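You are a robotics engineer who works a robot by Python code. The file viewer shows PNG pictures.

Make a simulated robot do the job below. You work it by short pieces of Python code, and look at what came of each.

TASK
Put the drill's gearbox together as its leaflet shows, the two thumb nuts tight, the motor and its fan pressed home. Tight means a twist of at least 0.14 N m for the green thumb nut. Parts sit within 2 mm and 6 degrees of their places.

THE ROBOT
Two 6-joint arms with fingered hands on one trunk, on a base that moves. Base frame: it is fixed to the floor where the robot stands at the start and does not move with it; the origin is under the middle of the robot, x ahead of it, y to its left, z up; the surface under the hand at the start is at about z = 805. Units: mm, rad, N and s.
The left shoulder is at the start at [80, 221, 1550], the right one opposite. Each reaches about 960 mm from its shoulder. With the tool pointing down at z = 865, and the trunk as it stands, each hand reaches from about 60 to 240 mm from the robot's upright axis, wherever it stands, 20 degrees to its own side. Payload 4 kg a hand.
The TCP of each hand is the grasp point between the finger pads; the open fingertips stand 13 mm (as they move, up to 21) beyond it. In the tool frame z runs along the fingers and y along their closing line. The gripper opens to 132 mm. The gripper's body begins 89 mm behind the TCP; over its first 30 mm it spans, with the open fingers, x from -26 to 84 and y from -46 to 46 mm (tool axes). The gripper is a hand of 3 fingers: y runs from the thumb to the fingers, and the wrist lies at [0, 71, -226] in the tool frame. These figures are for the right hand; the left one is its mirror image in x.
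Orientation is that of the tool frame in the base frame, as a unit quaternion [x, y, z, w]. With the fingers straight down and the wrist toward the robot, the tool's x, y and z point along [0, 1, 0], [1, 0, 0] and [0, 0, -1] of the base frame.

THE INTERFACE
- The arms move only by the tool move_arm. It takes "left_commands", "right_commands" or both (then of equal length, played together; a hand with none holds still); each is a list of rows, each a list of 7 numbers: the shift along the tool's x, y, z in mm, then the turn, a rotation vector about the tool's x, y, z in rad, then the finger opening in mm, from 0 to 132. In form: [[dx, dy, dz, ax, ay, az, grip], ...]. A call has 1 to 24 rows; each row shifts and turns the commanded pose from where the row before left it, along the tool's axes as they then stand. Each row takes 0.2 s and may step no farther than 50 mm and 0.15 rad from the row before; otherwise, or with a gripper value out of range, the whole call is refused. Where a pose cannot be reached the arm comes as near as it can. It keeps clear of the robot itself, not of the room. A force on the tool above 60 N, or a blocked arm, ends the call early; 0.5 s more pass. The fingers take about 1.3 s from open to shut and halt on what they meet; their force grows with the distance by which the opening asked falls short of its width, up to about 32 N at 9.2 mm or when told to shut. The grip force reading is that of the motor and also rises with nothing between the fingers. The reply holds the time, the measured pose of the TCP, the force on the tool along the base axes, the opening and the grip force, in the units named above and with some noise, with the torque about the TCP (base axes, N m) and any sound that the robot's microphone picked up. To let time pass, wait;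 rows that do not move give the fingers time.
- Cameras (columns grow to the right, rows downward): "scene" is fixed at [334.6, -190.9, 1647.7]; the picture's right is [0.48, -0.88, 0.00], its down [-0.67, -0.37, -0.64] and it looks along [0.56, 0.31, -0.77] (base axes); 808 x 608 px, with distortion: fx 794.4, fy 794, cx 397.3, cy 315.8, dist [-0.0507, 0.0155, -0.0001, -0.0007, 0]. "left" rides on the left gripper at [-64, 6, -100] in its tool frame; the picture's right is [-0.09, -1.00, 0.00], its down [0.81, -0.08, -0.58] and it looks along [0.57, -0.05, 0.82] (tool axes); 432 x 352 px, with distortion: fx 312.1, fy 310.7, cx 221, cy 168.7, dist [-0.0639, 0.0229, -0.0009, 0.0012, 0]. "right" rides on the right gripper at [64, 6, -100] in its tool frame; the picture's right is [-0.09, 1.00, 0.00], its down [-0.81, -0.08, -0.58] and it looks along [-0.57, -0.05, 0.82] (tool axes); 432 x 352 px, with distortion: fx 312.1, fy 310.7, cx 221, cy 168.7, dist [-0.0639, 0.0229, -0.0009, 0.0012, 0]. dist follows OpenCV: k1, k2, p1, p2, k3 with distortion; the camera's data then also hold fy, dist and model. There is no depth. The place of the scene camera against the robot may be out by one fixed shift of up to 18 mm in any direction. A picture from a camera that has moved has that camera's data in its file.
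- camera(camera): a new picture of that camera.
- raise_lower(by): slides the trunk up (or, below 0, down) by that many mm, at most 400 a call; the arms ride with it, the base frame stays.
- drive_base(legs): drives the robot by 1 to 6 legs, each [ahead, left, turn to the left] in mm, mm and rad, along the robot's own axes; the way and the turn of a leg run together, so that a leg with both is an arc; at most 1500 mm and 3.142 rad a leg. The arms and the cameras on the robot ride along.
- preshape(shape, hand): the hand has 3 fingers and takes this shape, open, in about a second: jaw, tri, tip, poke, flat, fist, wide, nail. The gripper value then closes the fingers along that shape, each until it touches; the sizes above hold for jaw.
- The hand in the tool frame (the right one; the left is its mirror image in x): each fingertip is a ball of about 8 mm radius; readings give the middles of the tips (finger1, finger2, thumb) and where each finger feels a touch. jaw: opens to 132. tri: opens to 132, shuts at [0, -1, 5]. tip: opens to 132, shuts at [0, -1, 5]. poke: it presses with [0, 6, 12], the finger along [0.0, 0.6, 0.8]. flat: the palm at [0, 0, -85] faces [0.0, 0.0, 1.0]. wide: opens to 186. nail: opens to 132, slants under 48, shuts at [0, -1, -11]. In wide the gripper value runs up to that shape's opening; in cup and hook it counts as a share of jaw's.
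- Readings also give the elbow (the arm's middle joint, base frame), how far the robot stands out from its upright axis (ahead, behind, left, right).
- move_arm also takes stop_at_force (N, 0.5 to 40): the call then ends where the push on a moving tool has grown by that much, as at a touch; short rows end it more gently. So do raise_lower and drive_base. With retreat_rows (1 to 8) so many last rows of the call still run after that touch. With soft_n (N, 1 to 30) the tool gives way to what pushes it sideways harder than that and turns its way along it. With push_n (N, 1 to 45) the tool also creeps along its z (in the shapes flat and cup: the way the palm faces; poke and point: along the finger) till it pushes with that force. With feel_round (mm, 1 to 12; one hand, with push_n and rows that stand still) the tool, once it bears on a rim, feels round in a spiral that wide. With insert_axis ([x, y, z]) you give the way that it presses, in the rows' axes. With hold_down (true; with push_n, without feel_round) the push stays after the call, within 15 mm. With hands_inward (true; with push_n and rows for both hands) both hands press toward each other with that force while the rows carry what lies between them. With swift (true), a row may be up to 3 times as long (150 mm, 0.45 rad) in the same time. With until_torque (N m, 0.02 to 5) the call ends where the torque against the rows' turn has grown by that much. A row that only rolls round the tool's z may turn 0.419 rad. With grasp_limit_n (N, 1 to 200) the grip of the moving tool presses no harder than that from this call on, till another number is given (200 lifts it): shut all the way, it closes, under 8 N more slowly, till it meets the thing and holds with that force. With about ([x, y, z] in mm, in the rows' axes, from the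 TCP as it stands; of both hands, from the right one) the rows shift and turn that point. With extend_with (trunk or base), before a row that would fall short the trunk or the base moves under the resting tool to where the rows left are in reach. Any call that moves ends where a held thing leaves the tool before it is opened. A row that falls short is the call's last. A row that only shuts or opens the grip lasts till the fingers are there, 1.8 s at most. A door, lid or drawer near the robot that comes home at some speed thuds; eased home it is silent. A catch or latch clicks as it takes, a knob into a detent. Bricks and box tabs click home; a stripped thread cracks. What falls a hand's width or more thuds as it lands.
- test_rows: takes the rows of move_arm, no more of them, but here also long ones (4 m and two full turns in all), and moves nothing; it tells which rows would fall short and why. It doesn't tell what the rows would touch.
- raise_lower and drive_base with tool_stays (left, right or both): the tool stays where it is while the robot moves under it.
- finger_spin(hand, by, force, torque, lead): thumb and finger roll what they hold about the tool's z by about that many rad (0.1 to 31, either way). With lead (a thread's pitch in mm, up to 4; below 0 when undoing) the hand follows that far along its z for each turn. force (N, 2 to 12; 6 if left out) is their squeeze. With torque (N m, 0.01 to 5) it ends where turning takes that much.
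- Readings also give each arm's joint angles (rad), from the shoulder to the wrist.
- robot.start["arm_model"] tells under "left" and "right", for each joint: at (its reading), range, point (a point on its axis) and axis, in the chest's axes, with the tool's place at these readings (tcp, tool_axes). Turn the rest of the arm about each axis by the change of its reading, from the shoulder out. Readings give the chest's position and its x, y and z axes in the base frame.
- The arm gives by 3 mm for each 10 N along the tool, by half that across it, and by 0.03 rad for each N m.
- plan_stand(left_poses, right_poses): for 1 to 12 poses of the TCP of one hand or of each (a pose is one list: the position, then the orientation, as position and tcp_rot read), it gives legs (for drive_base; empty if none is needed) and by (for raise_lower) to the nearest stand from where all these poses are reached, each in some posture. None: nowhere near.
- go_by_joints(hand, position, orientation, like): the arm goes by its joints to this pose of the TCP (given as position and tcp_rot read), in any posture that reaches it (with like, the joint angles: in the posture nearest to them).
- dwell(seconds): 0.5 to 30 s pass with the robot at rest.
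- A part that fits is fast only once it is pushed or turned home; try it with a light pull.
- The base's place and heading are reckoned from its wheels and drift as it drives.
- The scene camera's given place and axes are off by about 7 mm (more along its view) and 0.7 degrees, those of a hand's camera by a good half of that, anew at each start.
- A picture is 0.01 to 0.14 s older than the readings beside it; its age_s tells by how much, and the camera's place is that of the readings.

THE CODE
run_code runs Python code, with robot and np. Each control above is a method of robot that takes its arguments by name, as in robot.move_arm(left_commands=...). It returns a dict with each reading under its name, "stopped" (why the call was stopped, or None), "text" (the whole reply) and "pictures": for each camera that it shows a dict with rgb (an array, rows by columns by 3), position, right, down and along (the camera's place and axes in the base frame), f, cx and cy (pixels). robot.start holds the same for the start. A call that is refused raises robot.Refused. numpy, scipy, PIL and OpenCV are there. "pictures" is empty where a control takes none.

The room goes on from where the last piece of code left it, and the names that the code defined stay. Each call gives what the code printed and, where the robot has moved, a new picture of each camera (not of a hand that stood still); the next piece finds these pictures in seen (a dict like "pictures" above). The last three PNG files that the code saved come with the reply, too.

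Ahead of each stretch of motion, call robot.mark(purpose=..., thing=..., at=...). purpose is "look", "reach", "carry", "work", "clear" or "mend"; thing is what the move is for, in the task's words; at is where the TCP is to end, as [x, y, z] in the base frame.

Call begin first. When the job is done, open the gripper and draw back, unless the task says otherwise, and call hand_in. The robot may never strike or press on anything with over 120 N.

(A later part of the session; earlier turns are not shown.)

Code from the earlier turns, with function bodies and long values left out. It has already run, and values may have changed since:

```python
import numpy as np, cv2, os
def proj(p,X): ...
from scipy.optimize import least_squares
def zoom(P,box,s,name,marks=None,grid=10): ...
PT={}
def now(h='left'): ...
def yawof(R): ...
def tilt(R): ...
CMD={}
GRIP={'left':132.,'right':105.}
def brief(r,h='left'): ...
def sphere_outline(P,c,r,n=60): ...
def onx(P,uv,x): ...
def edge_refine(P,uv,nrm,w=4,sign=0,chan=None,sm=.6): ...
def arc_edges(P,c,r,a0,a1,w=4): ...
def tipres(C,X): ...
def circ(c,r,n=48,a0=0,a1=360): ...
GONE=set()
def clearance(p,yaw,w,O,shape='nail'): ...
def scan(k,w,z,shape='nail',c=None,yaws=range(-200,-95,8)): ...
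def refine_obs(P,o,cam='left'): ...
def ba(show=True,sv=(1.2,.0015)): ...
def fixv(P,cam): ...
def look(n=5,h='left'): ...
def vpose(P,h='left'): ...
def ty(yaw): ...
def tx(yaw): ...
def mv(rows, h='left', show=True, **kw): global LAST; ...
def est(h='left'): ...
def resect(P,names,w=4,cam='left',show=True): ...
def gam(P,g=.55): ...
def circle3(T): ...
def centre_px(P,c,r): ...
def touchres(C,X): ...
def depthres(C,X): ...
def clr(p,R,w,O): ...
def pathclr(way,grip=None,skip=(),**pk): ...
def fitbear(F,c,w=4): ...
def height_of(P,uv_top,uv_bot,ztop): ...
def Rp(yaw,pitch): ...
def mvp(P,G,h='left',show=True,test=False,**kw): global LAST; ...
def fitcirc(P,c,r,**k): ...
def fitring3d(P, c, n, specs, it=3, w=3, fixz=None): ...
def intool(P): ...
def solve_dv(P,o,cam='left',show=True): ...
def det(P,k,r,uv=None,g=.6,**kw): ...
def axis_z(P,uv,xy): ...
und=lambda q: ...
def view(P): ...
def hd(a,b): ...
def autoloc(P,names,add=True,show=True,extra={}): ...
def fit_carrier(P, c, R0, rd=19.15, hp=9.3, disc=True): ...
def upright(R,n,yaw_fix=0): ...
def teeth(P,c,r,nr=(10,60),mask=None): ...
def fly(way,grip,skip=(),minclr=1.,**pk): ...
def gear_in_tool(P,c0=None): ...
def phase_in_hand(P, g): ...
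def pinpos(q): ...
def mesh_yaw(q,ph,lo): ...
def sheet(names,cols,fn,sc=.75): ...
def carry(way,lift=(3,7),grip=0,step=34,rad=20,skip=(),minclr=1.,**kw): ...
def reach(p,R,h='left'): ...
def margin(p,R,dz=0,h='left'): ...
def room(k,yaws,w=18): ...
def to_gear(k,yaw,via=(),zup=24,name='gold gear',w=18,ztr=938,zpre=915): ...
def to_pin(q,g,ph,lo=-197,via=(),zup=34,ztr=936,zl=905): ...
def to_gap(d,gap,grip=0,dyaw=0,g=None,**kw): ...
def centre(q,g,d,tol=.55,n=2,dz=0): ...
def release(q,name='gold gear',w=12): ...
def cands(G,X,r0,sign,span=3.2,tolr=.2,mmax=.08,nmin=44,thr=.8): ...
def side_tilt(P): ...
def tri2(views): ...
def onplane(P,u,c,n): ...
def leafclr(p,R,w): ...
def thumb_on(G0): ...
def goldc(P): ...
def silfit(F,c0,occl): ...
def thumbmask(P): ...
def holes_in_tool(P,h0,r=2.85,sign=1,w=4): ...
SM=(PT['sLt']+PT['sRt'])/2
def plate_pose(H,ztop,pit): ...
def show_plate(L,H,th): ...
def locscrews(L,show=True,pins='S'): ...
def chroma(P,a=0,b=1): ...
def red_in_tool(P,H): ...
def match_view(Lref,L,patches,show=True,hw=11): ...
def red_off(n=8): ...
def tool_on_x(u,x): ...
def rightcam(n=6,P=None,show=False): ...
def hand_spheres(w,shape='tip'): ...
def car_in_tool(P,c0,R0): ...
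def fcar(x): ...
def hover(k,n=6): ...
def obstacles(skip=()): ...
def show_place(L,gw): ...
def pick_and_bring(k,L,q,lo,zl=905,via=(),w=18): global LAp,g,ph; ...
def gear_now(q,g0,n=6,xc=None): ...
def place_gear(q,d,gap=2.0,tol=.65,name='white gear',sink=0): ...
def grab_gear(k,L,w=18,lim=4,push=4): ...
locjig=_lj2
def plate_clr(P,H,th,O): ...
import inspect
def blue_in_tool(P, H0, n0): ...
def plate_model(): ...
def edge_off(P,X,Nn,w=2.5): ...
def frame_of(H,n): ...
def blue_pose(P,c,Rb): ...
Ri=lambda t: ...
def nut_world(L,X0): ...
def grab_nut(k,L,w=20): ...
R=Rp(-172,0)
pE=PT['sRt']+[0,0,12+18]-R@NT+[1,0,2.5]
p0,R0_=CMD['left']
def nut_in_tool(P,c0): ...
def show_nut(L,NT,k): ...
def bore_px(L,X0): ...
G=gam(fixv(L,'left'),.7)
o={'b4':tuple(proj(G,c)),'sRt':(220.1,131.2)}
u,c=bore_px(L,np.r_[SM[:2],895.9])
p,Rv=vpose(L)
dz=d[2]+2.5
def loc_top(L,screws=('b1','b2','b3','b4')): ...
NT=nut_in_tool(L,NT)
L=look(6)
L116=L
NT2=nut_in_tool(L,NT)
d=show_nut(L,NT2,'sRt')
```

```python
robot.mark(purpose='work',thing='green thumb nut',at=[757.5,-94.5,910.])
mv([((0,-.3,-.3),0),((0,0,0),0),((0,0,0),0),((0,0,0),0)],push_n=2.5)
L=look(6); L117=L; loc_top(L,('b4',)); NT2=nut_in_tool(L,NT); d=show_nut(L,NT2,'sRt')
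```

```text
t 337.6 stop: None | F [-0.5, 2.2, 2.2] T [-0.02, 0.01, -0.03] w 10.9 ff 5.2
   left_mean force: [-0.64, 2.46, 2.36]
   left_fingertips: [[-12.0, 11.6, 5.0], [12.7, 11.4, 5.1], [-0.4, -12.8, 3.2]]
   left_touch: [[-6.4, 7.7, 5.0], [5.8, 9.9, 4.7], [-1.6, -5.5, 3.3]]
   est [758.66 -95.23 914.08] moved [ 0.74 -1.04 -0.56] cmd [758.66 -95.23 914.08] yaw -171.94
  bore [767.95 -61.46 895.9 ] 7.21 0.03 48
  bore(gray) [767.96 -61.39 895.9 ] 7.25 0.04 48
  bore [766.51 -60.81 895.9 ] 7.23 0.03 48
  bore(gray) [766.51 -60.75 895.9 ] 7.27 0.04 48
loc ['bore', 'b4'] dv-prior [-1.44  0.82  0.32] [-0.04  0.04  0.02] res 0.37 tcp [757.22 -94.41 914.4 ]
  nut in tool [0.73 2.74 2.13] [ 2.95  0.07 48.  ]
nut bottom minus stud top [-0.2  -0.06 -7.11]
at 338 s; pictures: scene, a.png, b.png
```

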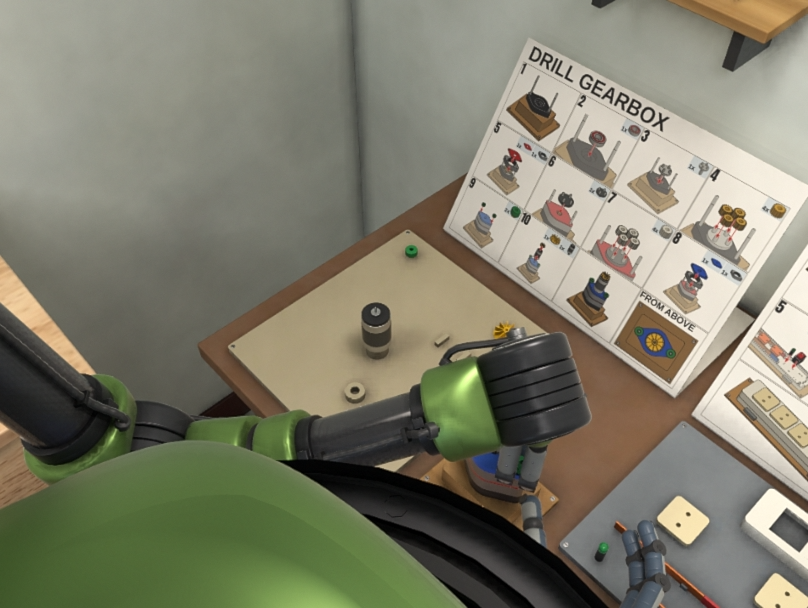

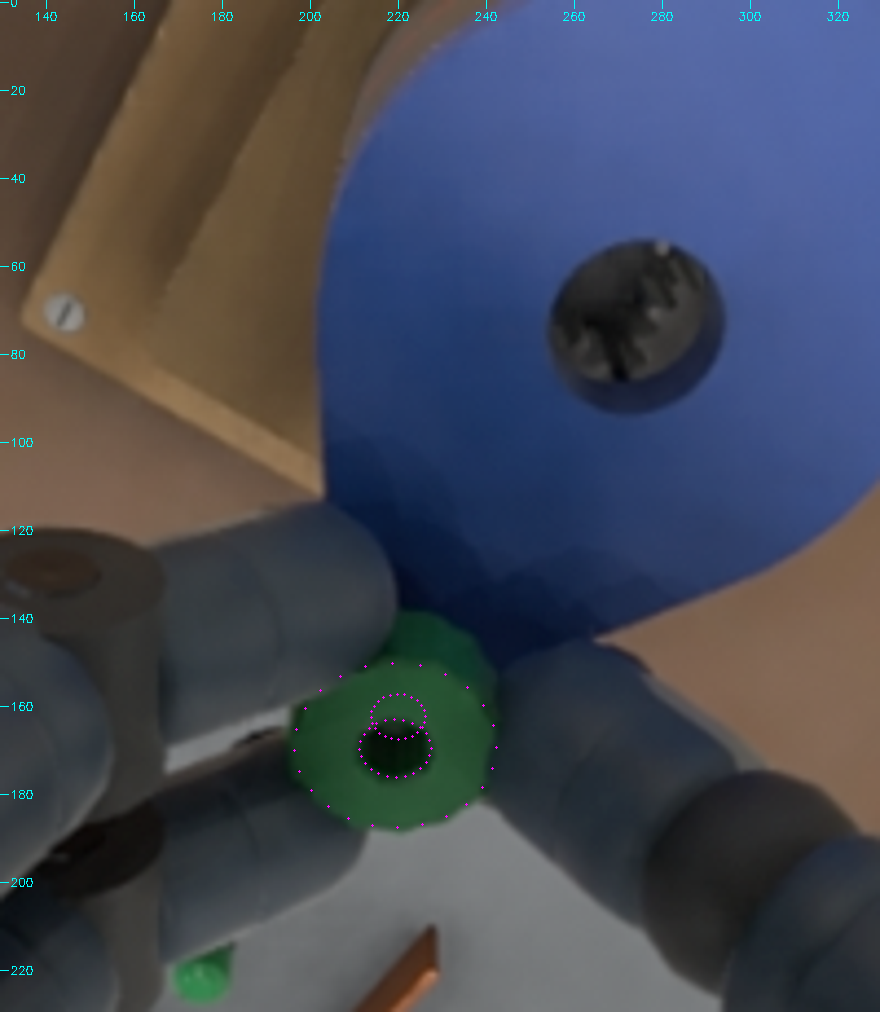

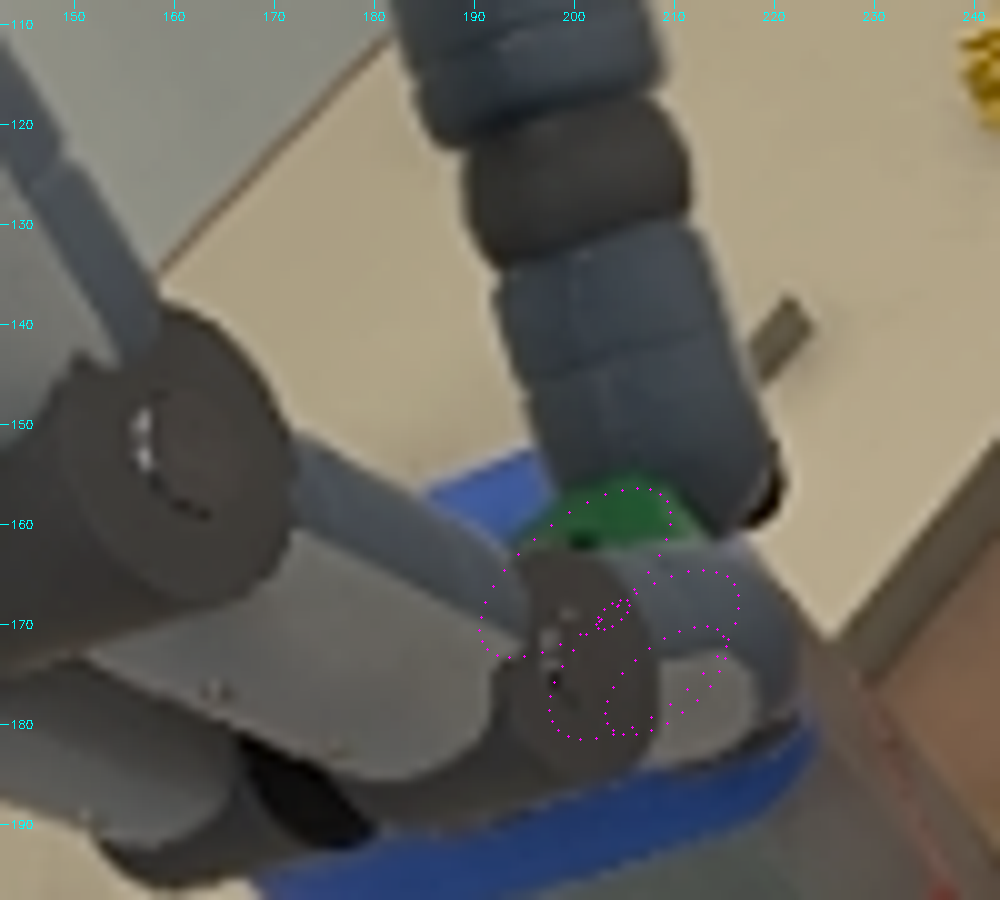

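```python
def nut_z(L,k,z0):
    # height of the nut's top from its bore, taken to lie on the stud's axis
    G=gam(fixv(L,'left'),.7); best=None
    for dz in (-3,-1.5,0,1.5):
        c,r,m,e=fitcirc(G,np.r_[PT[k][:2],z0+dz],3.0,w=4,sign=1,thr=1.5,it=3); sc=m+abs(r-3.0)*.3+(48-len(e))*.004
        if best is None or sc<best[0]: best=(sc,c,r,m,len(e))
    u=proj(G,best[1]); s=least_squares(lambda z:proj(G,np.r_[PT[k][:2],z[0]])-u,[z0]); print('  nut top z %.2f'%s.x[0],'res',np.round(s.fun,2),np.round(best[2:],2)); return s.x[0]
z0=nut_z(L116,'sRt',913); z0=nut_z(L117,'sRt',913); QA=rightcam(8)
LAST=robot.finger_spin(hand='left',by=9.4,force=6,torque=0.2,lead=0.8); brief(LAST); CMD['left']=(est(),now()[1]); GRIP['left']=LAST['left_width']; print(CMD['left'][0],yawof(CMD['left'][1]))
L=look(6); L118=L; loc_top(L,('b4',)); z1=nut_z(L,'sRt',z0-1); p,Rv=vpose(L); d=show_nut(L,Rv.T@(np.r_[PT['sRt'][:2],z1]-p),'sRt')
```

```text
nut top z 912.39 res [0.01 0.  ] [ 3.    0.08 47.  ]
  nut top z 912.38 res [0.72 0.01] [ 2.98  0.08 48.  ]
t 402.1 stop: None | F [-0.1, -0.2, 0.1] T [0.04, -0.01, -0.01] w 17.4 ff 0.1
   left_mean force: [-0.15, -0.35, -0.21]
   left_fingertips: [[-12.1, 15.4, 5.0], [12.3, 15.8, 5.3], [-1.0, -18.0, 3.6]]
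   left_touch: [-, -, [1.0, -8.8, 3.9]]
   fingers rolled: 5.411
   strokes: 10
[755.18 -94.72 913.14] -201.1324496683785
  bore [766.79 -61.32 895.9 ] 7.15 0.04 48
  bore(gray) [766.81 -61.31 895.9 ] 7.23 0.03 48
  bore [766.44 -60.7  895.9 ] 7.21 0.04 48
  bore(gray) [766.46 -60.69 895.9 ] 7.29 0.03 48
loc ['bore', 'b4'] dv-prior [-0.19  0.9   0.93] [-0.01  0.06 -0.01] res 0.3 tcp [754.99 -93.82 914.08]
  nut top z 912.05 res [ 0.19 -0.  ] [ 2.98  0.08 48.  ]
nut bottom minus stud top [ 0.    0.   -7.33]
at 402 s; pictures: scene, left, a.png, b.png
```

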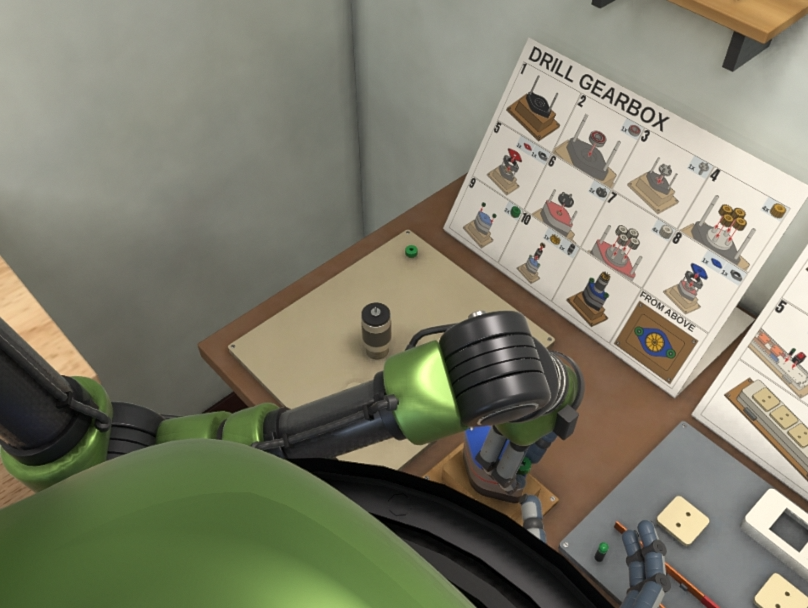

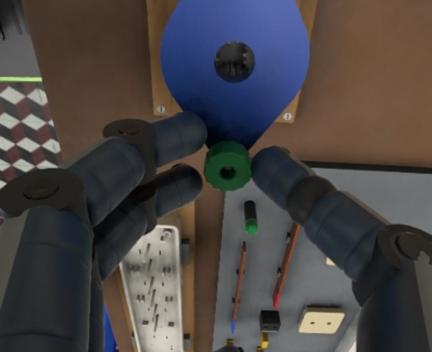

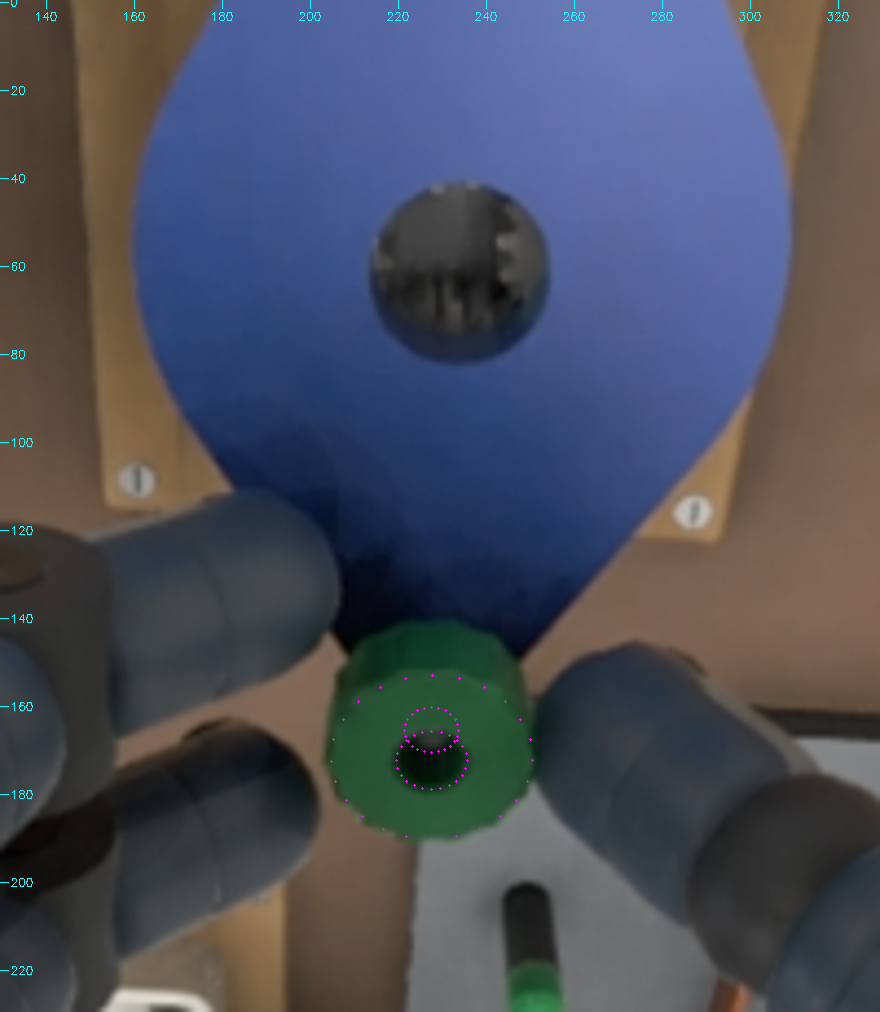

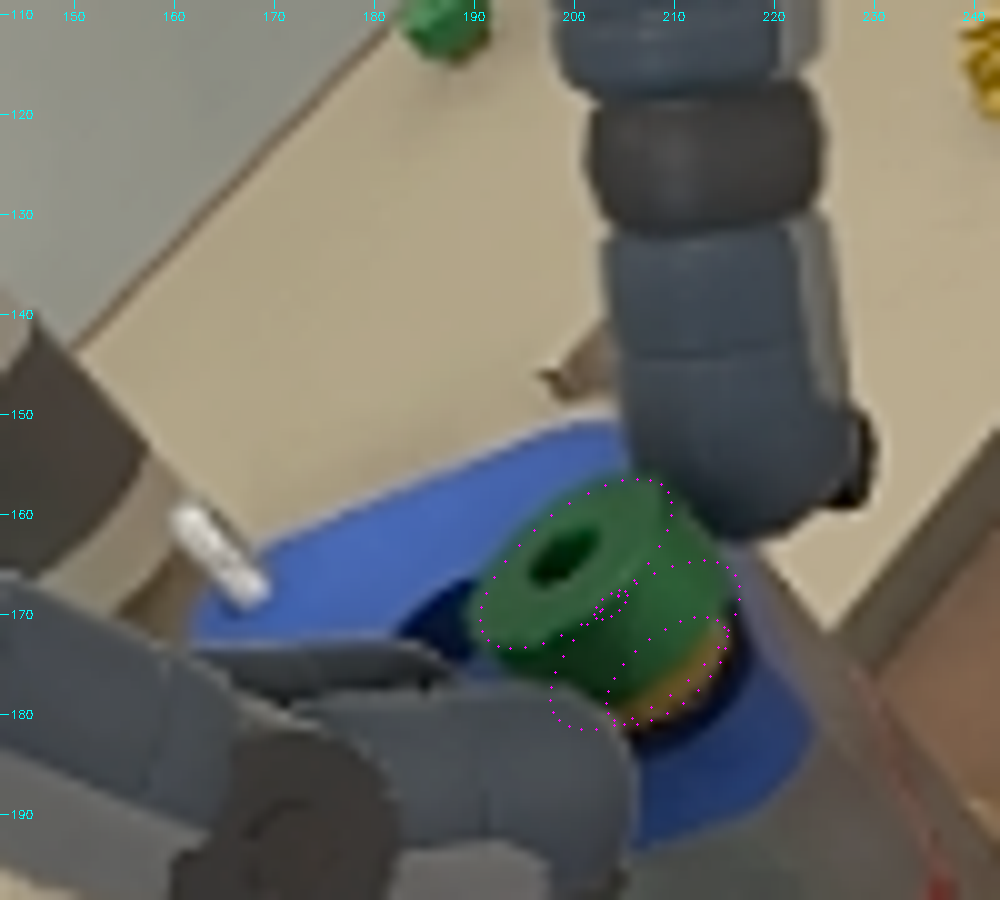

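```python
print(LAST['text'])
for j in robot.start['arm_model']['left']['joints'] if isinstance(robot.start['arm_model']['left'],dict) and 'joints' in robot.start['arm_model']['left'] else [robot.start['arm_model']['left']]: print(j)
for dz in (0,50,100,150,200,250):
    print(dz,[(yaw,margin(PT['sRt']+[0,0,4],Rp(yaw,0),dz)) for yaw in (-30,-60,-90,-110,-130,-150,-200,-210,-220,-230)])
```

```text
clock: 402.1
left_position: [756.1, -94.9, 912.3]
left_tcp_rot: [-0.565, 0.825, 0.005, -0.002]
left_contact_force: [-0.1, -0.2, 0.1]
left_mean force: [-0.15, -0.35, -0.21]
left_ft_torque: [0.04, -0.01, -0.01]
left_width: 17.4
left_finger_force: 0.1
left_shape: tip
left_fingertips: [[-12.1, 15.4, 5.0], [12.3, 15.8, 5.3], [-1.0, -18.0, 3.6]]
left_touch: [-, -, [1.0, -8.8, 3.9]]
left_joint angles: [-0.674, 0.106, 0.0, 1.899, -0.372, -1.419, -2.601]
left_elbow: [503.5, 199.8, 1033.3]
right_position: [696.6, -179.8, 961.6]
right_tcp_rot: [0.714, 0.0, 0.623, -0.32]
right_contact_force: [-0.5, 0.2, -0.7]
right_mean force: [0.01, 0.13, -0.01]
right_ft_torque: [0.01, -0.03, 0.02]
right_width: 106.4
right_finger_force: 0.0
right_shape: jaw
right_fingertips: [[11.5, 59.4, 4.6], [-11.6, 60.0, 4.4], [-0.9, -61.8, 4.2]]
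right_joint angles: [0.459, -0.286, 0.0, 1.689, 1.812, -1.901, 0.298]
right_elbow: [280.3, -110.0, 1031.0]
trunk travel left (down, up): [-652.0, 188.0]
robot x, y, heading: [322.8, 73.7, -0.292]
stands out: [528.0, 290.0, 321.0, 392.0]
chest position: [322.3, 73.8, 1400.3]
chest axes: [[0.9571, -0.2898, -0.0014], [0.2898, 0.9571, 0.0006], [0.0012, -0.001, 1.0]]
fingers rolled: 5.411
strokes: 10
{'at': [0.00017, 0.63914, 0.0, 0.991, 0.00052, -1.82561, 0.00175], 'range': [[-1.8675, 1.8675], [-1.15192, 2.16421], [0.0, 0.0], [0.03491, 2.56563], [-2.86234, 2.86234], [-2.00713, 2.00713], [-3.00197, 3.00197]], 'point': [[73.7, 220.8, 104.0], [74.1, 220.8, 0.4], [141.5, 220.9, -89.6], [329.3, 220.9, -276.9], [440.9, 220.9, -307.9], [673.0, 220.9, -293.2], [659.7, 220.9, -361.9]], 'axis': [[-0.0038, 0.0, 1.0], [0.0002, -1.0, 0.0], [0.0, 0.0, 0.0], [0.0002, -1.0, 0.0], [-0.998, -0.0002, -0.0631], [0.0001, -1.0, 0.0005], [0.1904, 0.0005, 0.9817]], 'slides': [False, False, False, False, False, False, False], 'tcp': [720.6, 221.0, -524.8], 'tool_axes': [[-0.0019, 1.0, -0.0001], [0.8744, 0.0017, 0.4852], [0.4852, 0.0008, -0.8744]]}
0 [(-30, -0.49), (-60, -0.53), (-90, -0.38), (-110, -0.22), (-130, -0.04), (-150, 0.16), (-200, 0.43), (-210, 0.25), (-220, 0.06), (-230, -0.13)]
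50 [(-30, -0.36), (-60, -0.39), (-90, -0.27), (-110, -0.12), (-130, 0.06), (-150, 0.26), (-200, 0.48), (-210, 0.29), (-220, 0.08), (-230, -0.13)]
100 [(-30, -0.22), (-60, -0.24), (-90, -0.13), (-110, 0.0), (-130, 0.17), (-150, 0.37), (-200, 0.55), (-210, 0.34), (-220, 0.11), (-230, -0.13)]
150 [(-30, -0.05), (-60, -0.07), (-90, 0.01), (-110, 0.13), (-130, 0.29), (-150, 0.49), (-200, 0.62), (-210, 0.39), (-220, 0.14), (-230, -0.13)]
200 [(-30, 0.16), (-60, 0.16), (-90, 0.2), (-110, 0.29), (-130, 0.43), (-150, 0.61), (-200, 0.71), (-210, 0.46), (-220, 0.18), (-230, -0.13)]
250 [(-30, None), (-60, None), (-90, None), (-110, None), (-130, 0.59), (-150, 0.76), (-200, 0.83), (-210, 0.57), (-220, 0.24), (-230, -0.12)]
at 402 s; pictures: none, as the robot has not moved
```

```python
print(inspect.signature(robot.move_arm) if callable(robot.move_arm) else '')
p,Rv=vpose(L118); nt=Rv.T@(np.r_[PT['sRt'][:2],912.05]-p); print('nut in tool',nt,tilt(Rv),yawof(now()[1]))
AB=[0.3,2.5,0.]
def roll(a,g): return [0,0,0,0,0,float(np.radians(a)),float(g)]
y0=yawof(now()[1])
for ya,yb in ((-142,-212),(-138,-216),(-134,-220)):
    rows=[[float(nt[0]-AB[0]),float(nt[1]-AB[1]),0,0,0,0,19]]+[roll((y0-ya)/4,19)]*4+[roll(0,6)]+[roll((ya-yb)/4,6)]*4
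    for kw in (dict(about=AB),{}):
        try: print(ya,yb,kw,robot.test_rows(left_commands=rows,**kw)['text'][:400]); break
        except Exception as e: print('ERR',kw,e)
```

```text
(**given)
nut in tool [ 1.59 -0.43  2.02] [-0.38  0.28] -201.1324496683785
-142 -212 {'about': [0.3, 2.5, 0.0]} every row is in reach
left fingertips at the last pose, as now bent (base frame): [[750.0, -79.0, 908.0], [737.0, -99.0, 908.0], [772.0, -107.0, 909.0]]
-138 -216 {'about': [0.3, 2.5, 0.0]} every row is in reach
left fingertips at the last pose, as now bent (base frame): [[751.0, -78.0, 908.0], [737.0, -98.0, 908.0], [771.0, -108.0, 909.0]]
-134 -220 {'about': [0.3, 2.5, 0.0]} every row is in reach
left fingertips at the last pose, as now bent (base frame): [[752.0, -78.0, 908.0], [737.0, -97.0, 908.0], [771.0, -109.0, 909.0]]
at 402 s; pictures: scene
```

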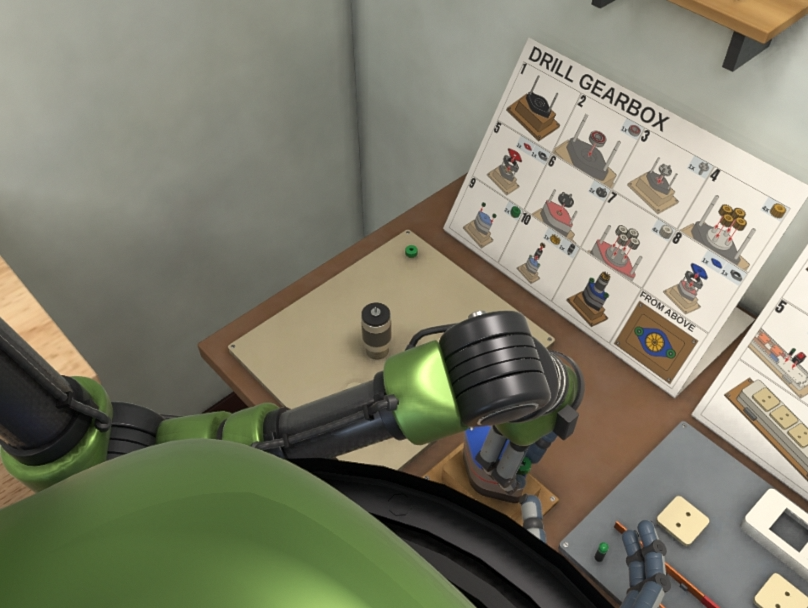

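```python
def two_hands(p,R,w):
    pr,Rr=now('right'); S2=hand_spheres(105).copy(); S2[:,0]*=-1; X2=pr+S2[:,:3]@Rr.T
    S=np.vstack([hand_spheres(w),[(0,y,z,45) for y,z in ((20,-160),(50,-200),(71,-226))]]); X=p+S[:,:3]@R.T
    return round(float((np.linalg.norm(X[:,None]-X2[None],axis=2)-S[:,3,None]-S2[None,:,3]).min()),1)
print([(y,two_hands(PT['sRt']+[0,0,4],Rp(y,0),19)) for y in (-138,-150,-170,-200,-216)])
def act(rows,show=True,**kw):
    global LAST
    LAST=robot.move_arm(left_commands=[[float(x) for x in r] for r in rows],**kw); GRIP['left']=float(rows[-1][6]); CMD['left']=(est(),now()[1])
    if show: brief(LAST); print('   est',CMD['left'][0],'yaw %.1f'%yawof(CMD['left'][1]),'tilt',tilt(CMD['left'][1]))
    return LAST
SW=np.array([.2,.3,.3,.2])
def turn(a,g,sw=SW): return [roll(a*s,g) for s in sw]
YA,YB=-138.,-216.
assert two_hands(PT['sRt']+[0,0,4],Rp(YA,0),19)>12
robot.mark(purpose='work',thing='green thumb nut',at=[757.,-95.,910.])
act([[nt[0]-AB[0],nt[1]-AB[1],0,0,0,0,20]],show=False,grasp_limit_n=8)
act(turn(y0-YA,20)+[roll(0,20)],about=AB)
L=look(5); L119=L; loc_top(L,('b4',)); z1=nut_z(L,'sRt',912); p,Rv=vpose(L); print('nut in tool',Rv.T@(np.r_[PT['sRt'][:2],z1]-p), LAST['right_contact_force'])
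```

```text
[(-138, 21.2), (-150, 22.2), (-170, 21.1), (-200, 30.0), (-216, 39.8)]
t 404.2 stop: None | F [-0.3, -0.1, 0.1] T [0.03, 0.0, -0.01] w 19.8 ff 0.1
   left_fingertips: [[-11.6, 18.4, 4.5], [12.3, 17.7, 4.6], [0.7, -19.0, 4.0]]
   est [757.11 -94.93 914.02] yaw -138.1 tilt [-0.44  0.4 ]
  bore [767.85 -61.13 895.9 ] 7.16 0.04 48
  bore(gray) [767.77 -61.1  895.9 ] 7.19 0.04 48
  bore [766.62 -60.74 895.9 ] 7.15 0.04 48
  bore(gray) [766.54 -60.7  895.9 ] 7.19 0.04 48
loc ['bore', 'b4'] dv-prior [-1.15  0.4  -0.07] [-0.02  0.02  0.01] res 0.12 tcp [755.97 -94.52 913.95]
  nut top z 911.55 res [ 0.42 -0.  ] [ 2.99  0.11 48.  ]
nut in tool [-0.06  1.48  2.4 ] [0.8, -0.1, -0.7]
at 404 s; pictures: scene, left
```

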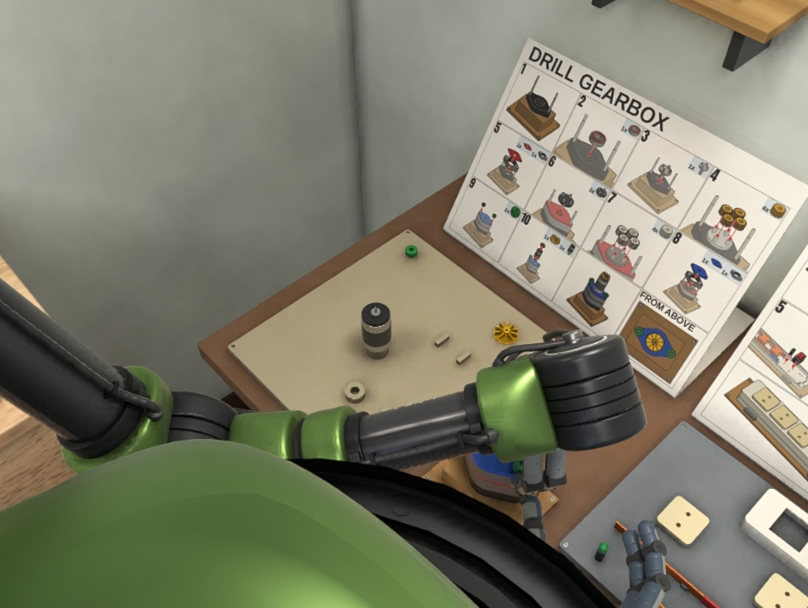

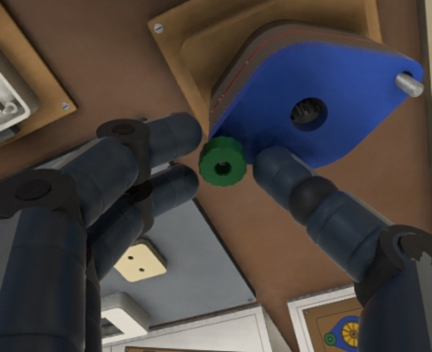

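```python
SPAN=YA-YB
act([roll(0,0)]+turn(SPAN,0)+[roll(0,0)],about=AB,grasp_limit_n=8,until_torque=0.1)
L=look(5); L120=L; loc_top(L,('b4','b3')); z1=nut_z(L,'sRt',912); p,Rv=vpose(L); print('nut in tool',Rv.T@(np.r_[PT['sRt'][:2],z1]-p))
d=show_nut(L,Rv.T@(np.r_[PT['sRt'][:2],z1]-p),'sRt')
```

```text
t 406.7 stop: None | F [-2.1, 0.6, 0.4] T [0.02, -0.04, 0.02] w 8.7 ff 8.3
   left_fingertips: [[-12.0, 12.2, 5.1], [12.0, 10.2, 5.0], [-0.6, -12.1, 3.7]]
   left_touch: [[-7.4, 7.4, 5.5], [6.3, 8.7, 5.2], [-1.6, -5.6, 4.0]]
   est [756.8  -97.86 913.96] yaw -216.2 tilt [-0.31  0.27]
  bore [766.37 -61.45 895.9 ] 7.21 0.04 48
  bore(gray) [766.35 -61.45 895.9 ] 7.26 0.04 48
  bore [766.43 -60.72 895.9 ] 7.17 0.03 48
  bore(gray) [766.41 -60.72 895.9 ] 7.22 0.04 48
loc ['bore', 'b3'] dv-prior [ 0.08  0.65 -0.61] [-0.03  0.06 -0.06] res 0.61 tcp [756.88 -97.21 913.35]
  nut top z 911.71 res [0.56 0.01] [ 3.06  0.08 48.  ]
nut in tool [-0.19  2.7   1.66]
nut bottom minus stud top [ 0.    0.   -7.68]
at 407 s; pictures: scene, left, a.png, b.png
```

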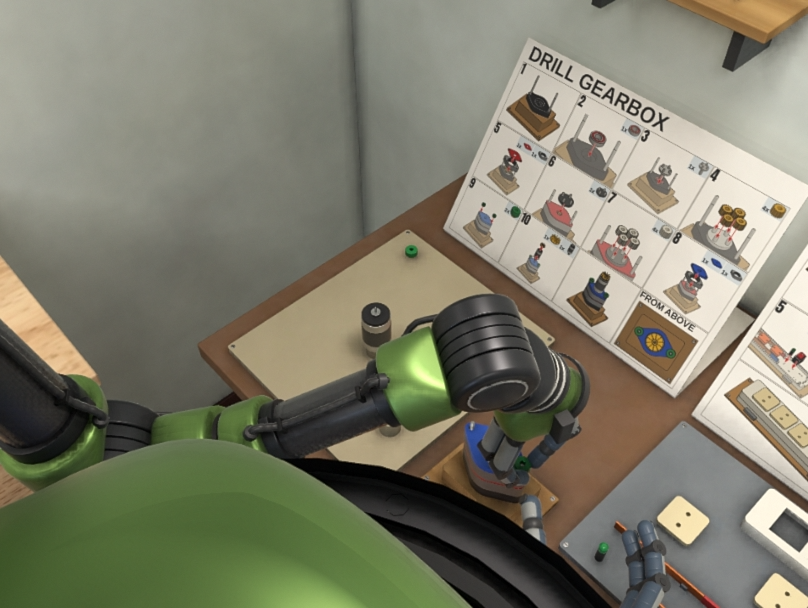

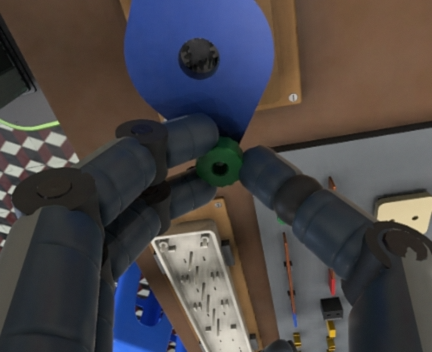

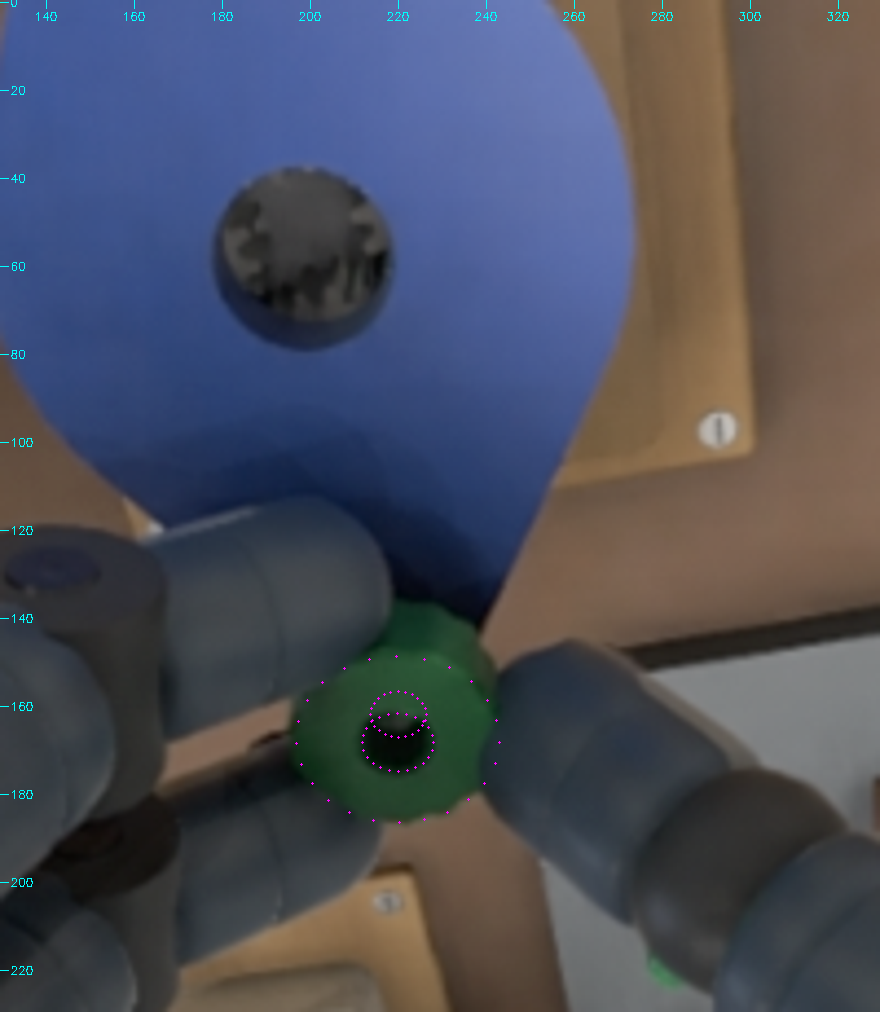

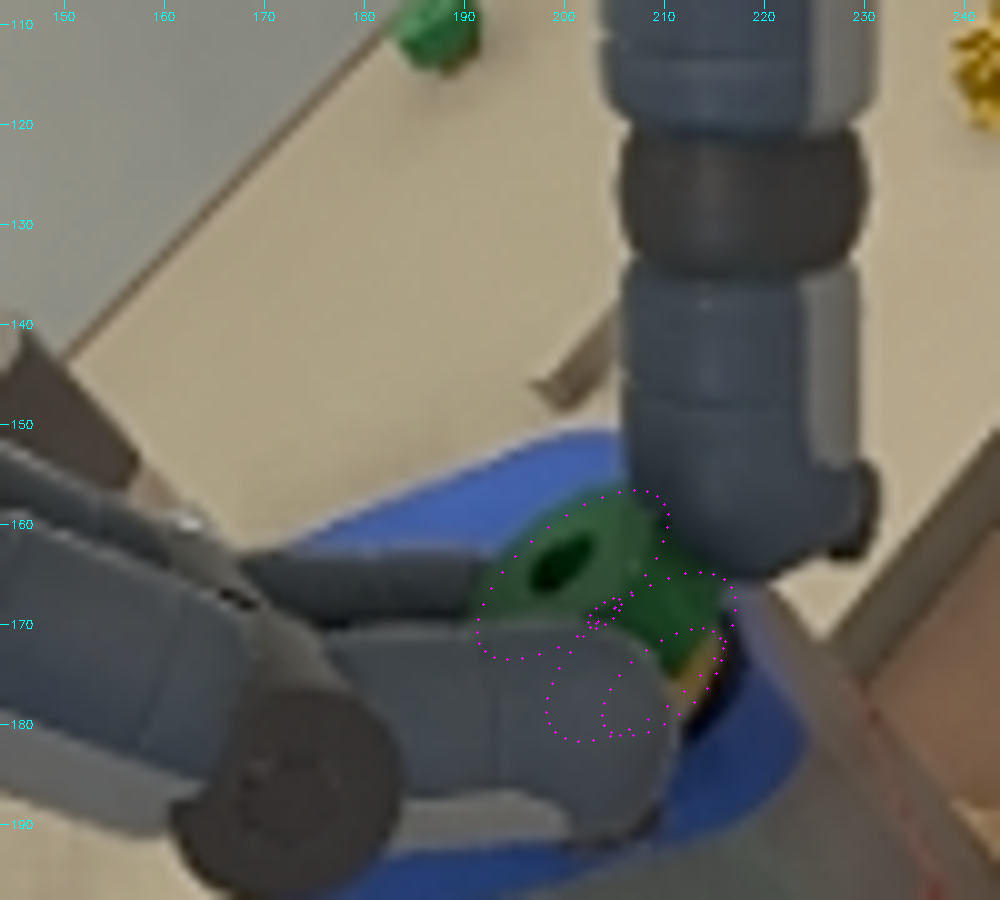

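```python
def nut_r(k,z0,n=10):
    # nut top height from the side camera (bore centre)
    Q=rightcam(n); G=gam(Q,.7); best=None
    for dz in (-1.5,0,1.5):
        c,r,m,e=fitcirc(G,np.r_[PT[k][:2],z0+dz],3.0,w=2,sign=1,thr=1.5,it=3); sc=m+abs(r-3.0)*.3+(48-len(e))*.004
        if best is None or sc<best[0]: best=(sc,c,r,m,len(e))
    u=proj(G,best[1]); s=least_squares(lambda z:proj(G,np.r_[PT[k][:2],z[0]])-u,[z0]); print('  side: nut top z %.2f'%s.x[0],'res',np.round(s.fun,2),np.round(best[2:],2)); return s.x[0]
nut_r('sRt',912)
def stroke(span,dz=.17,w=20): return [roll(0,w)]+turn(-span,w)+[roll(0,0)]+turn(span,0)+[[0,0,dz,0,0,0,0]]
def strokes(n,span,dz=.17,lim=8,ut=.1):
    while n>0:
        k=min(2,n); r=act(sum([stroke(span,dz) for i in range(k)],[]),show=False,about=AB,grasp_limit_n=lim,until_torque=ut); n-=k
        print('t',r['clock'],'F',r['left_contact_force'],'T',r['left_ft_torque'],'w',r['left_width'],'z %.1f'%CMD['left'][0][2],'yaw %.1f'%yawof(CMD['left'][1]),r['stopped'], [l for l in r['text'].split('\n') if 'sound' in l or 'reach' in l or 'hear' in l])
        if r['stopped'] or np.abs(r['left_contact_force']).max()>10: return False
    return True
strokes(4,SPAN)
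L=look(5); L121=L; loc_top(L,('b4','b3')); z1=nut_z(L,'sRt',911); p,Rv=vpose(L); print('nut in tool',Rv.T@(np.r_[PT['sRt'][:2],z1]-p)); nut_r('sRt',z1)
```

```text
side: nut top z 912.85 res [ 0.2  -0.17] [ 2.93  0.09 48.  ]
t 414.6 F [-2.0, 2.1, 0.1] T [0.0, 0.03, 0.01] w 9.3 z 914.0 yaw -216.5 None []
t 422.5 F [-0.4, 1.6, -0.3] T [-0.02, 0.04, 0.03] w 10.4 z 912.0 yaw -216.1 None []
  bore [767.11 -60.7  895.9 ] 7.14 0.04 48
  bore(gray) [767.12 -60.68 895.9 ] 7.23 0.03 48
  bore [766.46 -60.72 895.9 ] 7.14 0.04 48
  bore(gray) [766.47 -60.7  895.9 ] 7.24 0.03 48
loc ['bore', 'b3'] dv-prior [-0.53  0.06  0.08] [-0.04  0.04 -0.04] res 0.42 tcp [756.58 -96.47 912.05]
  nut top z 910.94 res [0.35 0.01] [ 3.07  0.08 48.  ]
nut in tool [0.23 2.02 1.13]
  side: nut top z 912.25 res [ 0.38 -0.32] [ 2.81  0.14 48.  ]
at 422 s; pictures: scene
```

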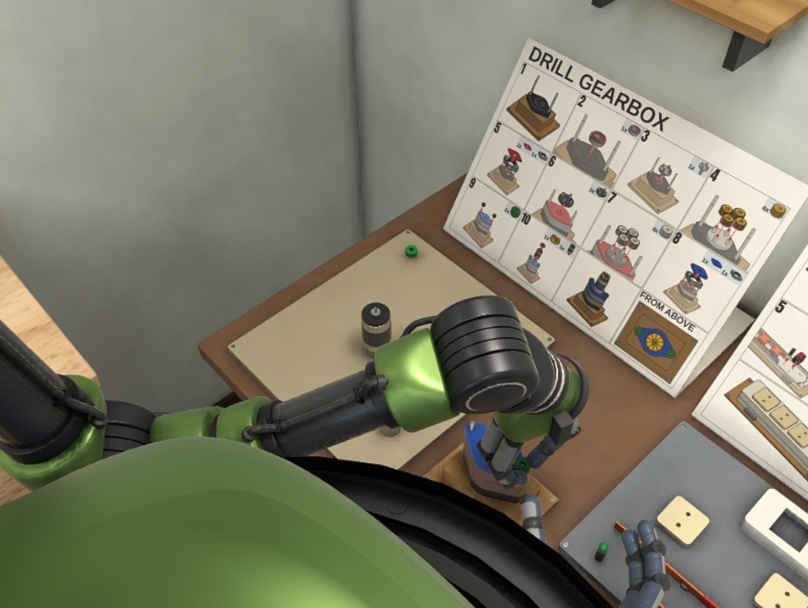

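```python
ok=strokes(14,SPAN,dz=.1)
L=look(5); L122=L; loc_top(L,('b4','b3')); z1=nut_z(L,'sRt',909); p,Rv=vpose(L); print('nut in tool',Rv.T@(np.r_[PT['sRt'][:2],z1]-p)); nut_r('sRt',z1+1)
d=show_nut(L,Rv.T@(np.r_[PT['sRt'][:2],z1]-p),'sRt')
```

```text
t 430.3 F [2.3, 0.1, 1.0] T [0.01, -0.02, -0.01] w 5.2 z 912.5 yaw -216.0 None []
t 438.6 F [0.6, -0.4, -0.8] T [0.01, 0.01, -0.03] w 5.3 z 912.0 yaw -216.4 None []
t 446.7 F [-0.3, 0.6, -0.4] T [-0.02, -0.02, 0.03] w 8.3 z 912.9 yaw -216.2 None []
t 453.8 F [3.9, 1.9, 0.1] T [-0.01, -0.04, -0.01] w 2.3 z 911.8 yaw -216.1 None []
t 462.9 F [3.6, 2.9, 0.4] T [-0.01, 0.01, -0.02] w 3.0 z 911.4 yaw -216.4 None []
t 470.5 F [1.6, 1.0, 0.3] T [0.0, -0.01, 0.02] w 5.8 z 911.4 yaw -216.2 None []
t 478.3 F [3.0, 1.7, -0.2] T [-0.01, -0.01, 0.01] w 2.9 z 910.4 yaw -216.1 None []
  bore [767.48 -62.01 895.9 ] 7.14 0.03 48
  bore(gray) [767.49 -61.97 895.9 ] 7.21 0.03 48
  bore [766.49 -60.81 895.9 ] 7.23 0.03 48
  bore(gray) [766.51 -60.79 895.9 ] 7.3 0.03 48
loc ['bore', 'b3'] dv-prior [-0.66  1.62  1.3 ] [-0.08  0.02 -0.03] res 1.12 tcp [758.02 -96.29 911.66]
  nut top z 908.50 res [1.85 0.06] [ 2.62  0.14 35.  ]
nut in tool [1.22 3.07 3.18]
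  side: nut top z 910.19 res [-1.8   1.52] [ 3.49  0.46 29.  ]
nut bottom minus stud top [  0.     0.   -10.88]
at 478 s; pictures: scene, left, a.png, b.png
```

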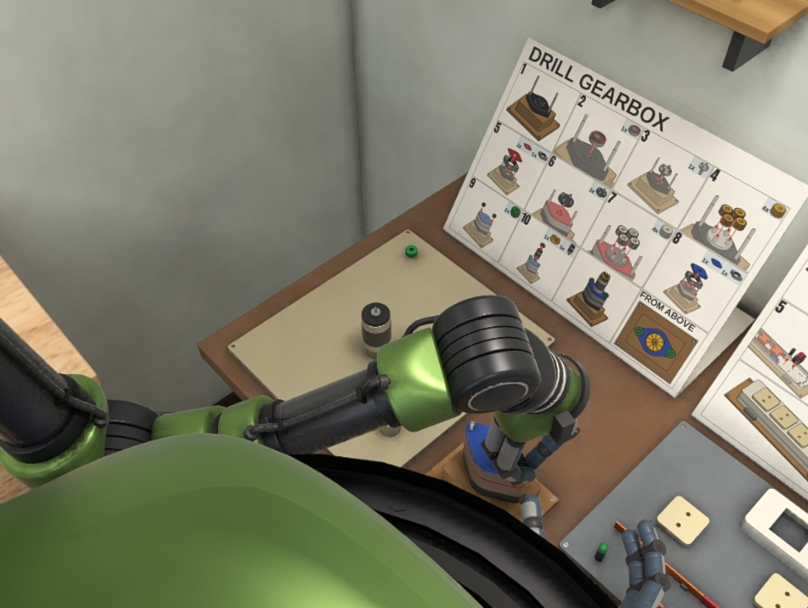

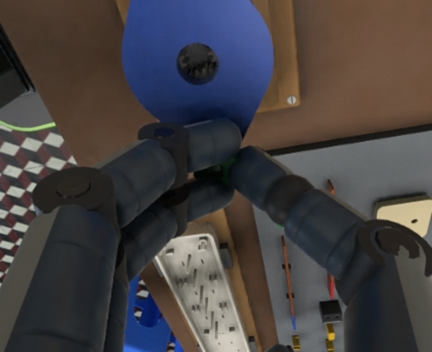

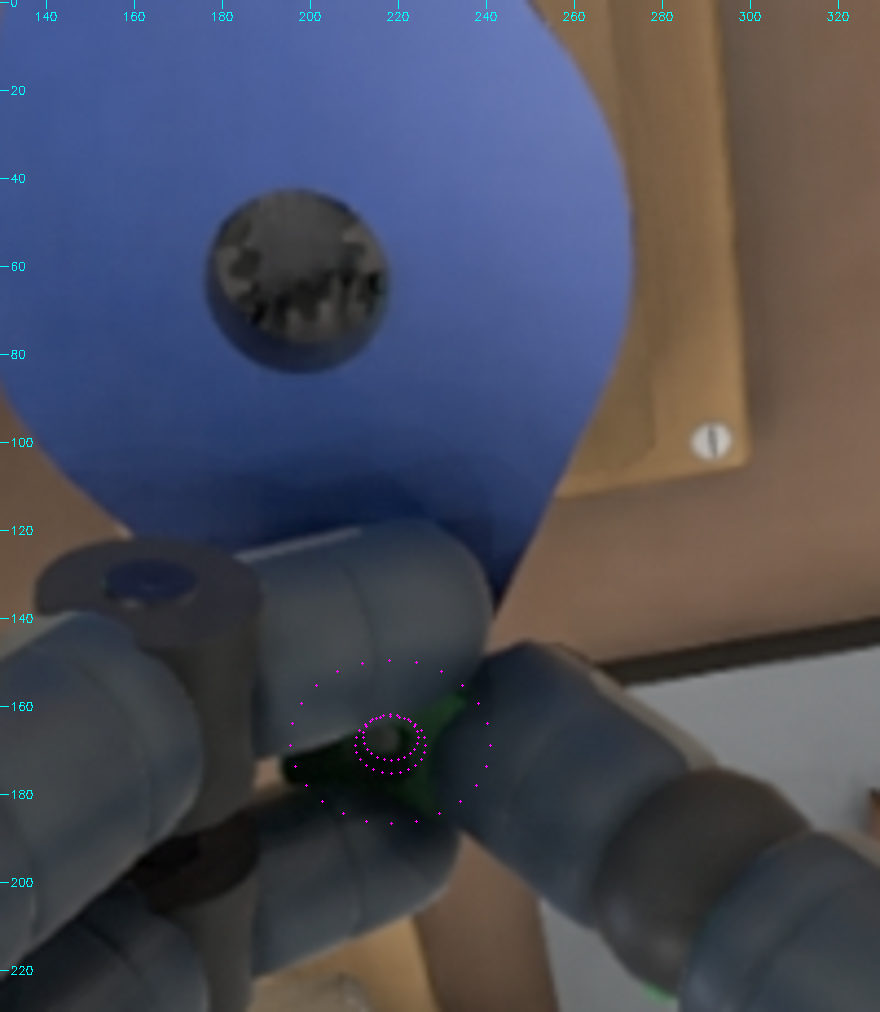

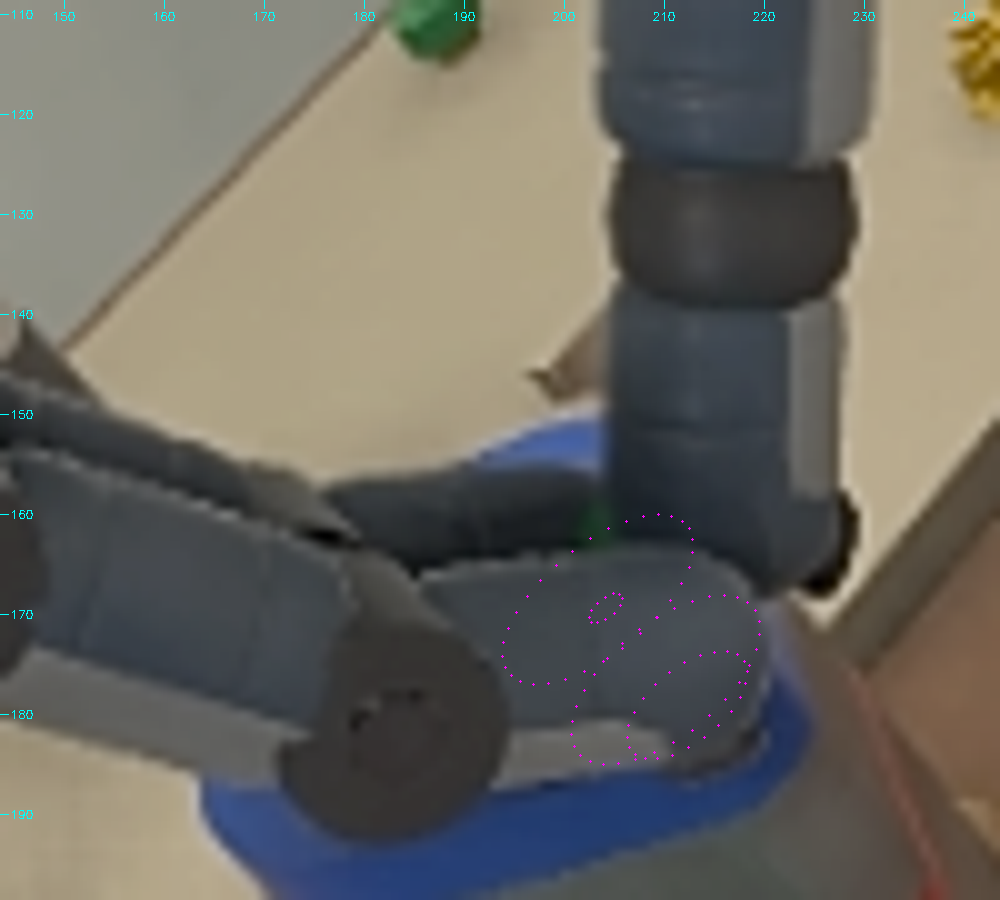

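```python
print(LAST['left_fingertips'],LAST.get('left_touch'),LAST['left_finger_force'])
act([roll(0,20)])
L=look(6); L123=L; loc_top(L,('b4','b3')); z1=nut_z(L,'sRt',909); p,Rv=vpose(L); print('nut in tool',Rv.T@(np.r_[PT['sRt'][:2],z1]-p)); nut_r('sRt',z1+1)
d=show_nut(L,Rv.T@(np.r_[PT['sRt'][:2],z1]-p),'sRt')
```

```text
[[-12.3, 4.2, 2.4], [11.4, 3.0, 2.4], [-0.2, -9.4, 1.9]] [[-8.7, 6.2, 3.0], [7.9, 5.9, 4.4], [0.9, -6.1, 3.4]] 7.8
t 479.8 stop: None | F [0.0, -0.4, 3.6] T [0.09, 0.03, 0.0] w 21.8 ff 0.0
   left_mean force: [1.43, -0.04, 1.14]
   left_fingertips: [[-12.7, 21.1, 5.2], [11.8, 18.8, 5.2], [-0.3, -18.2, 4.7]]
   left_touch: [[-10.6, 19.9, 15.6], -, -]
   est [757.32 -98.08 912.26] yaw -216.1 tilt [-0.33  0.28]
  bore [766.95 -61.81 895.9 ] 7.19 0.04 48
  bore(gray) [766.93 -61.79 895.9 ] 7.25 0.04 48
  bore [766.49 -60.78 895.9 ] 7.22 0.04 48
  bore(gray) [766.46 -60.76 895.9 ] 7.28 0.03 48
loc ['bore', 'b3'] dv-prior [-0.28  1.22  0.42] [-0.06  0.03 -0.05] res 1.04 tcp [757.04 -96.85 912.68]
  nut top z 909.82 res [1.71 0.04] [ 3.15  0.11 45.  ]
nut in tool [0.18 2.61 2.88]
  side: nut top z 911.05 res [ 0.47 -0.4 ] [ 2.94  0.1  48.  ]
nut bottom minus stud top [ 0.    0.   -9.56]
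at 480 s; pictures: scene, left, a.png, b.png
```

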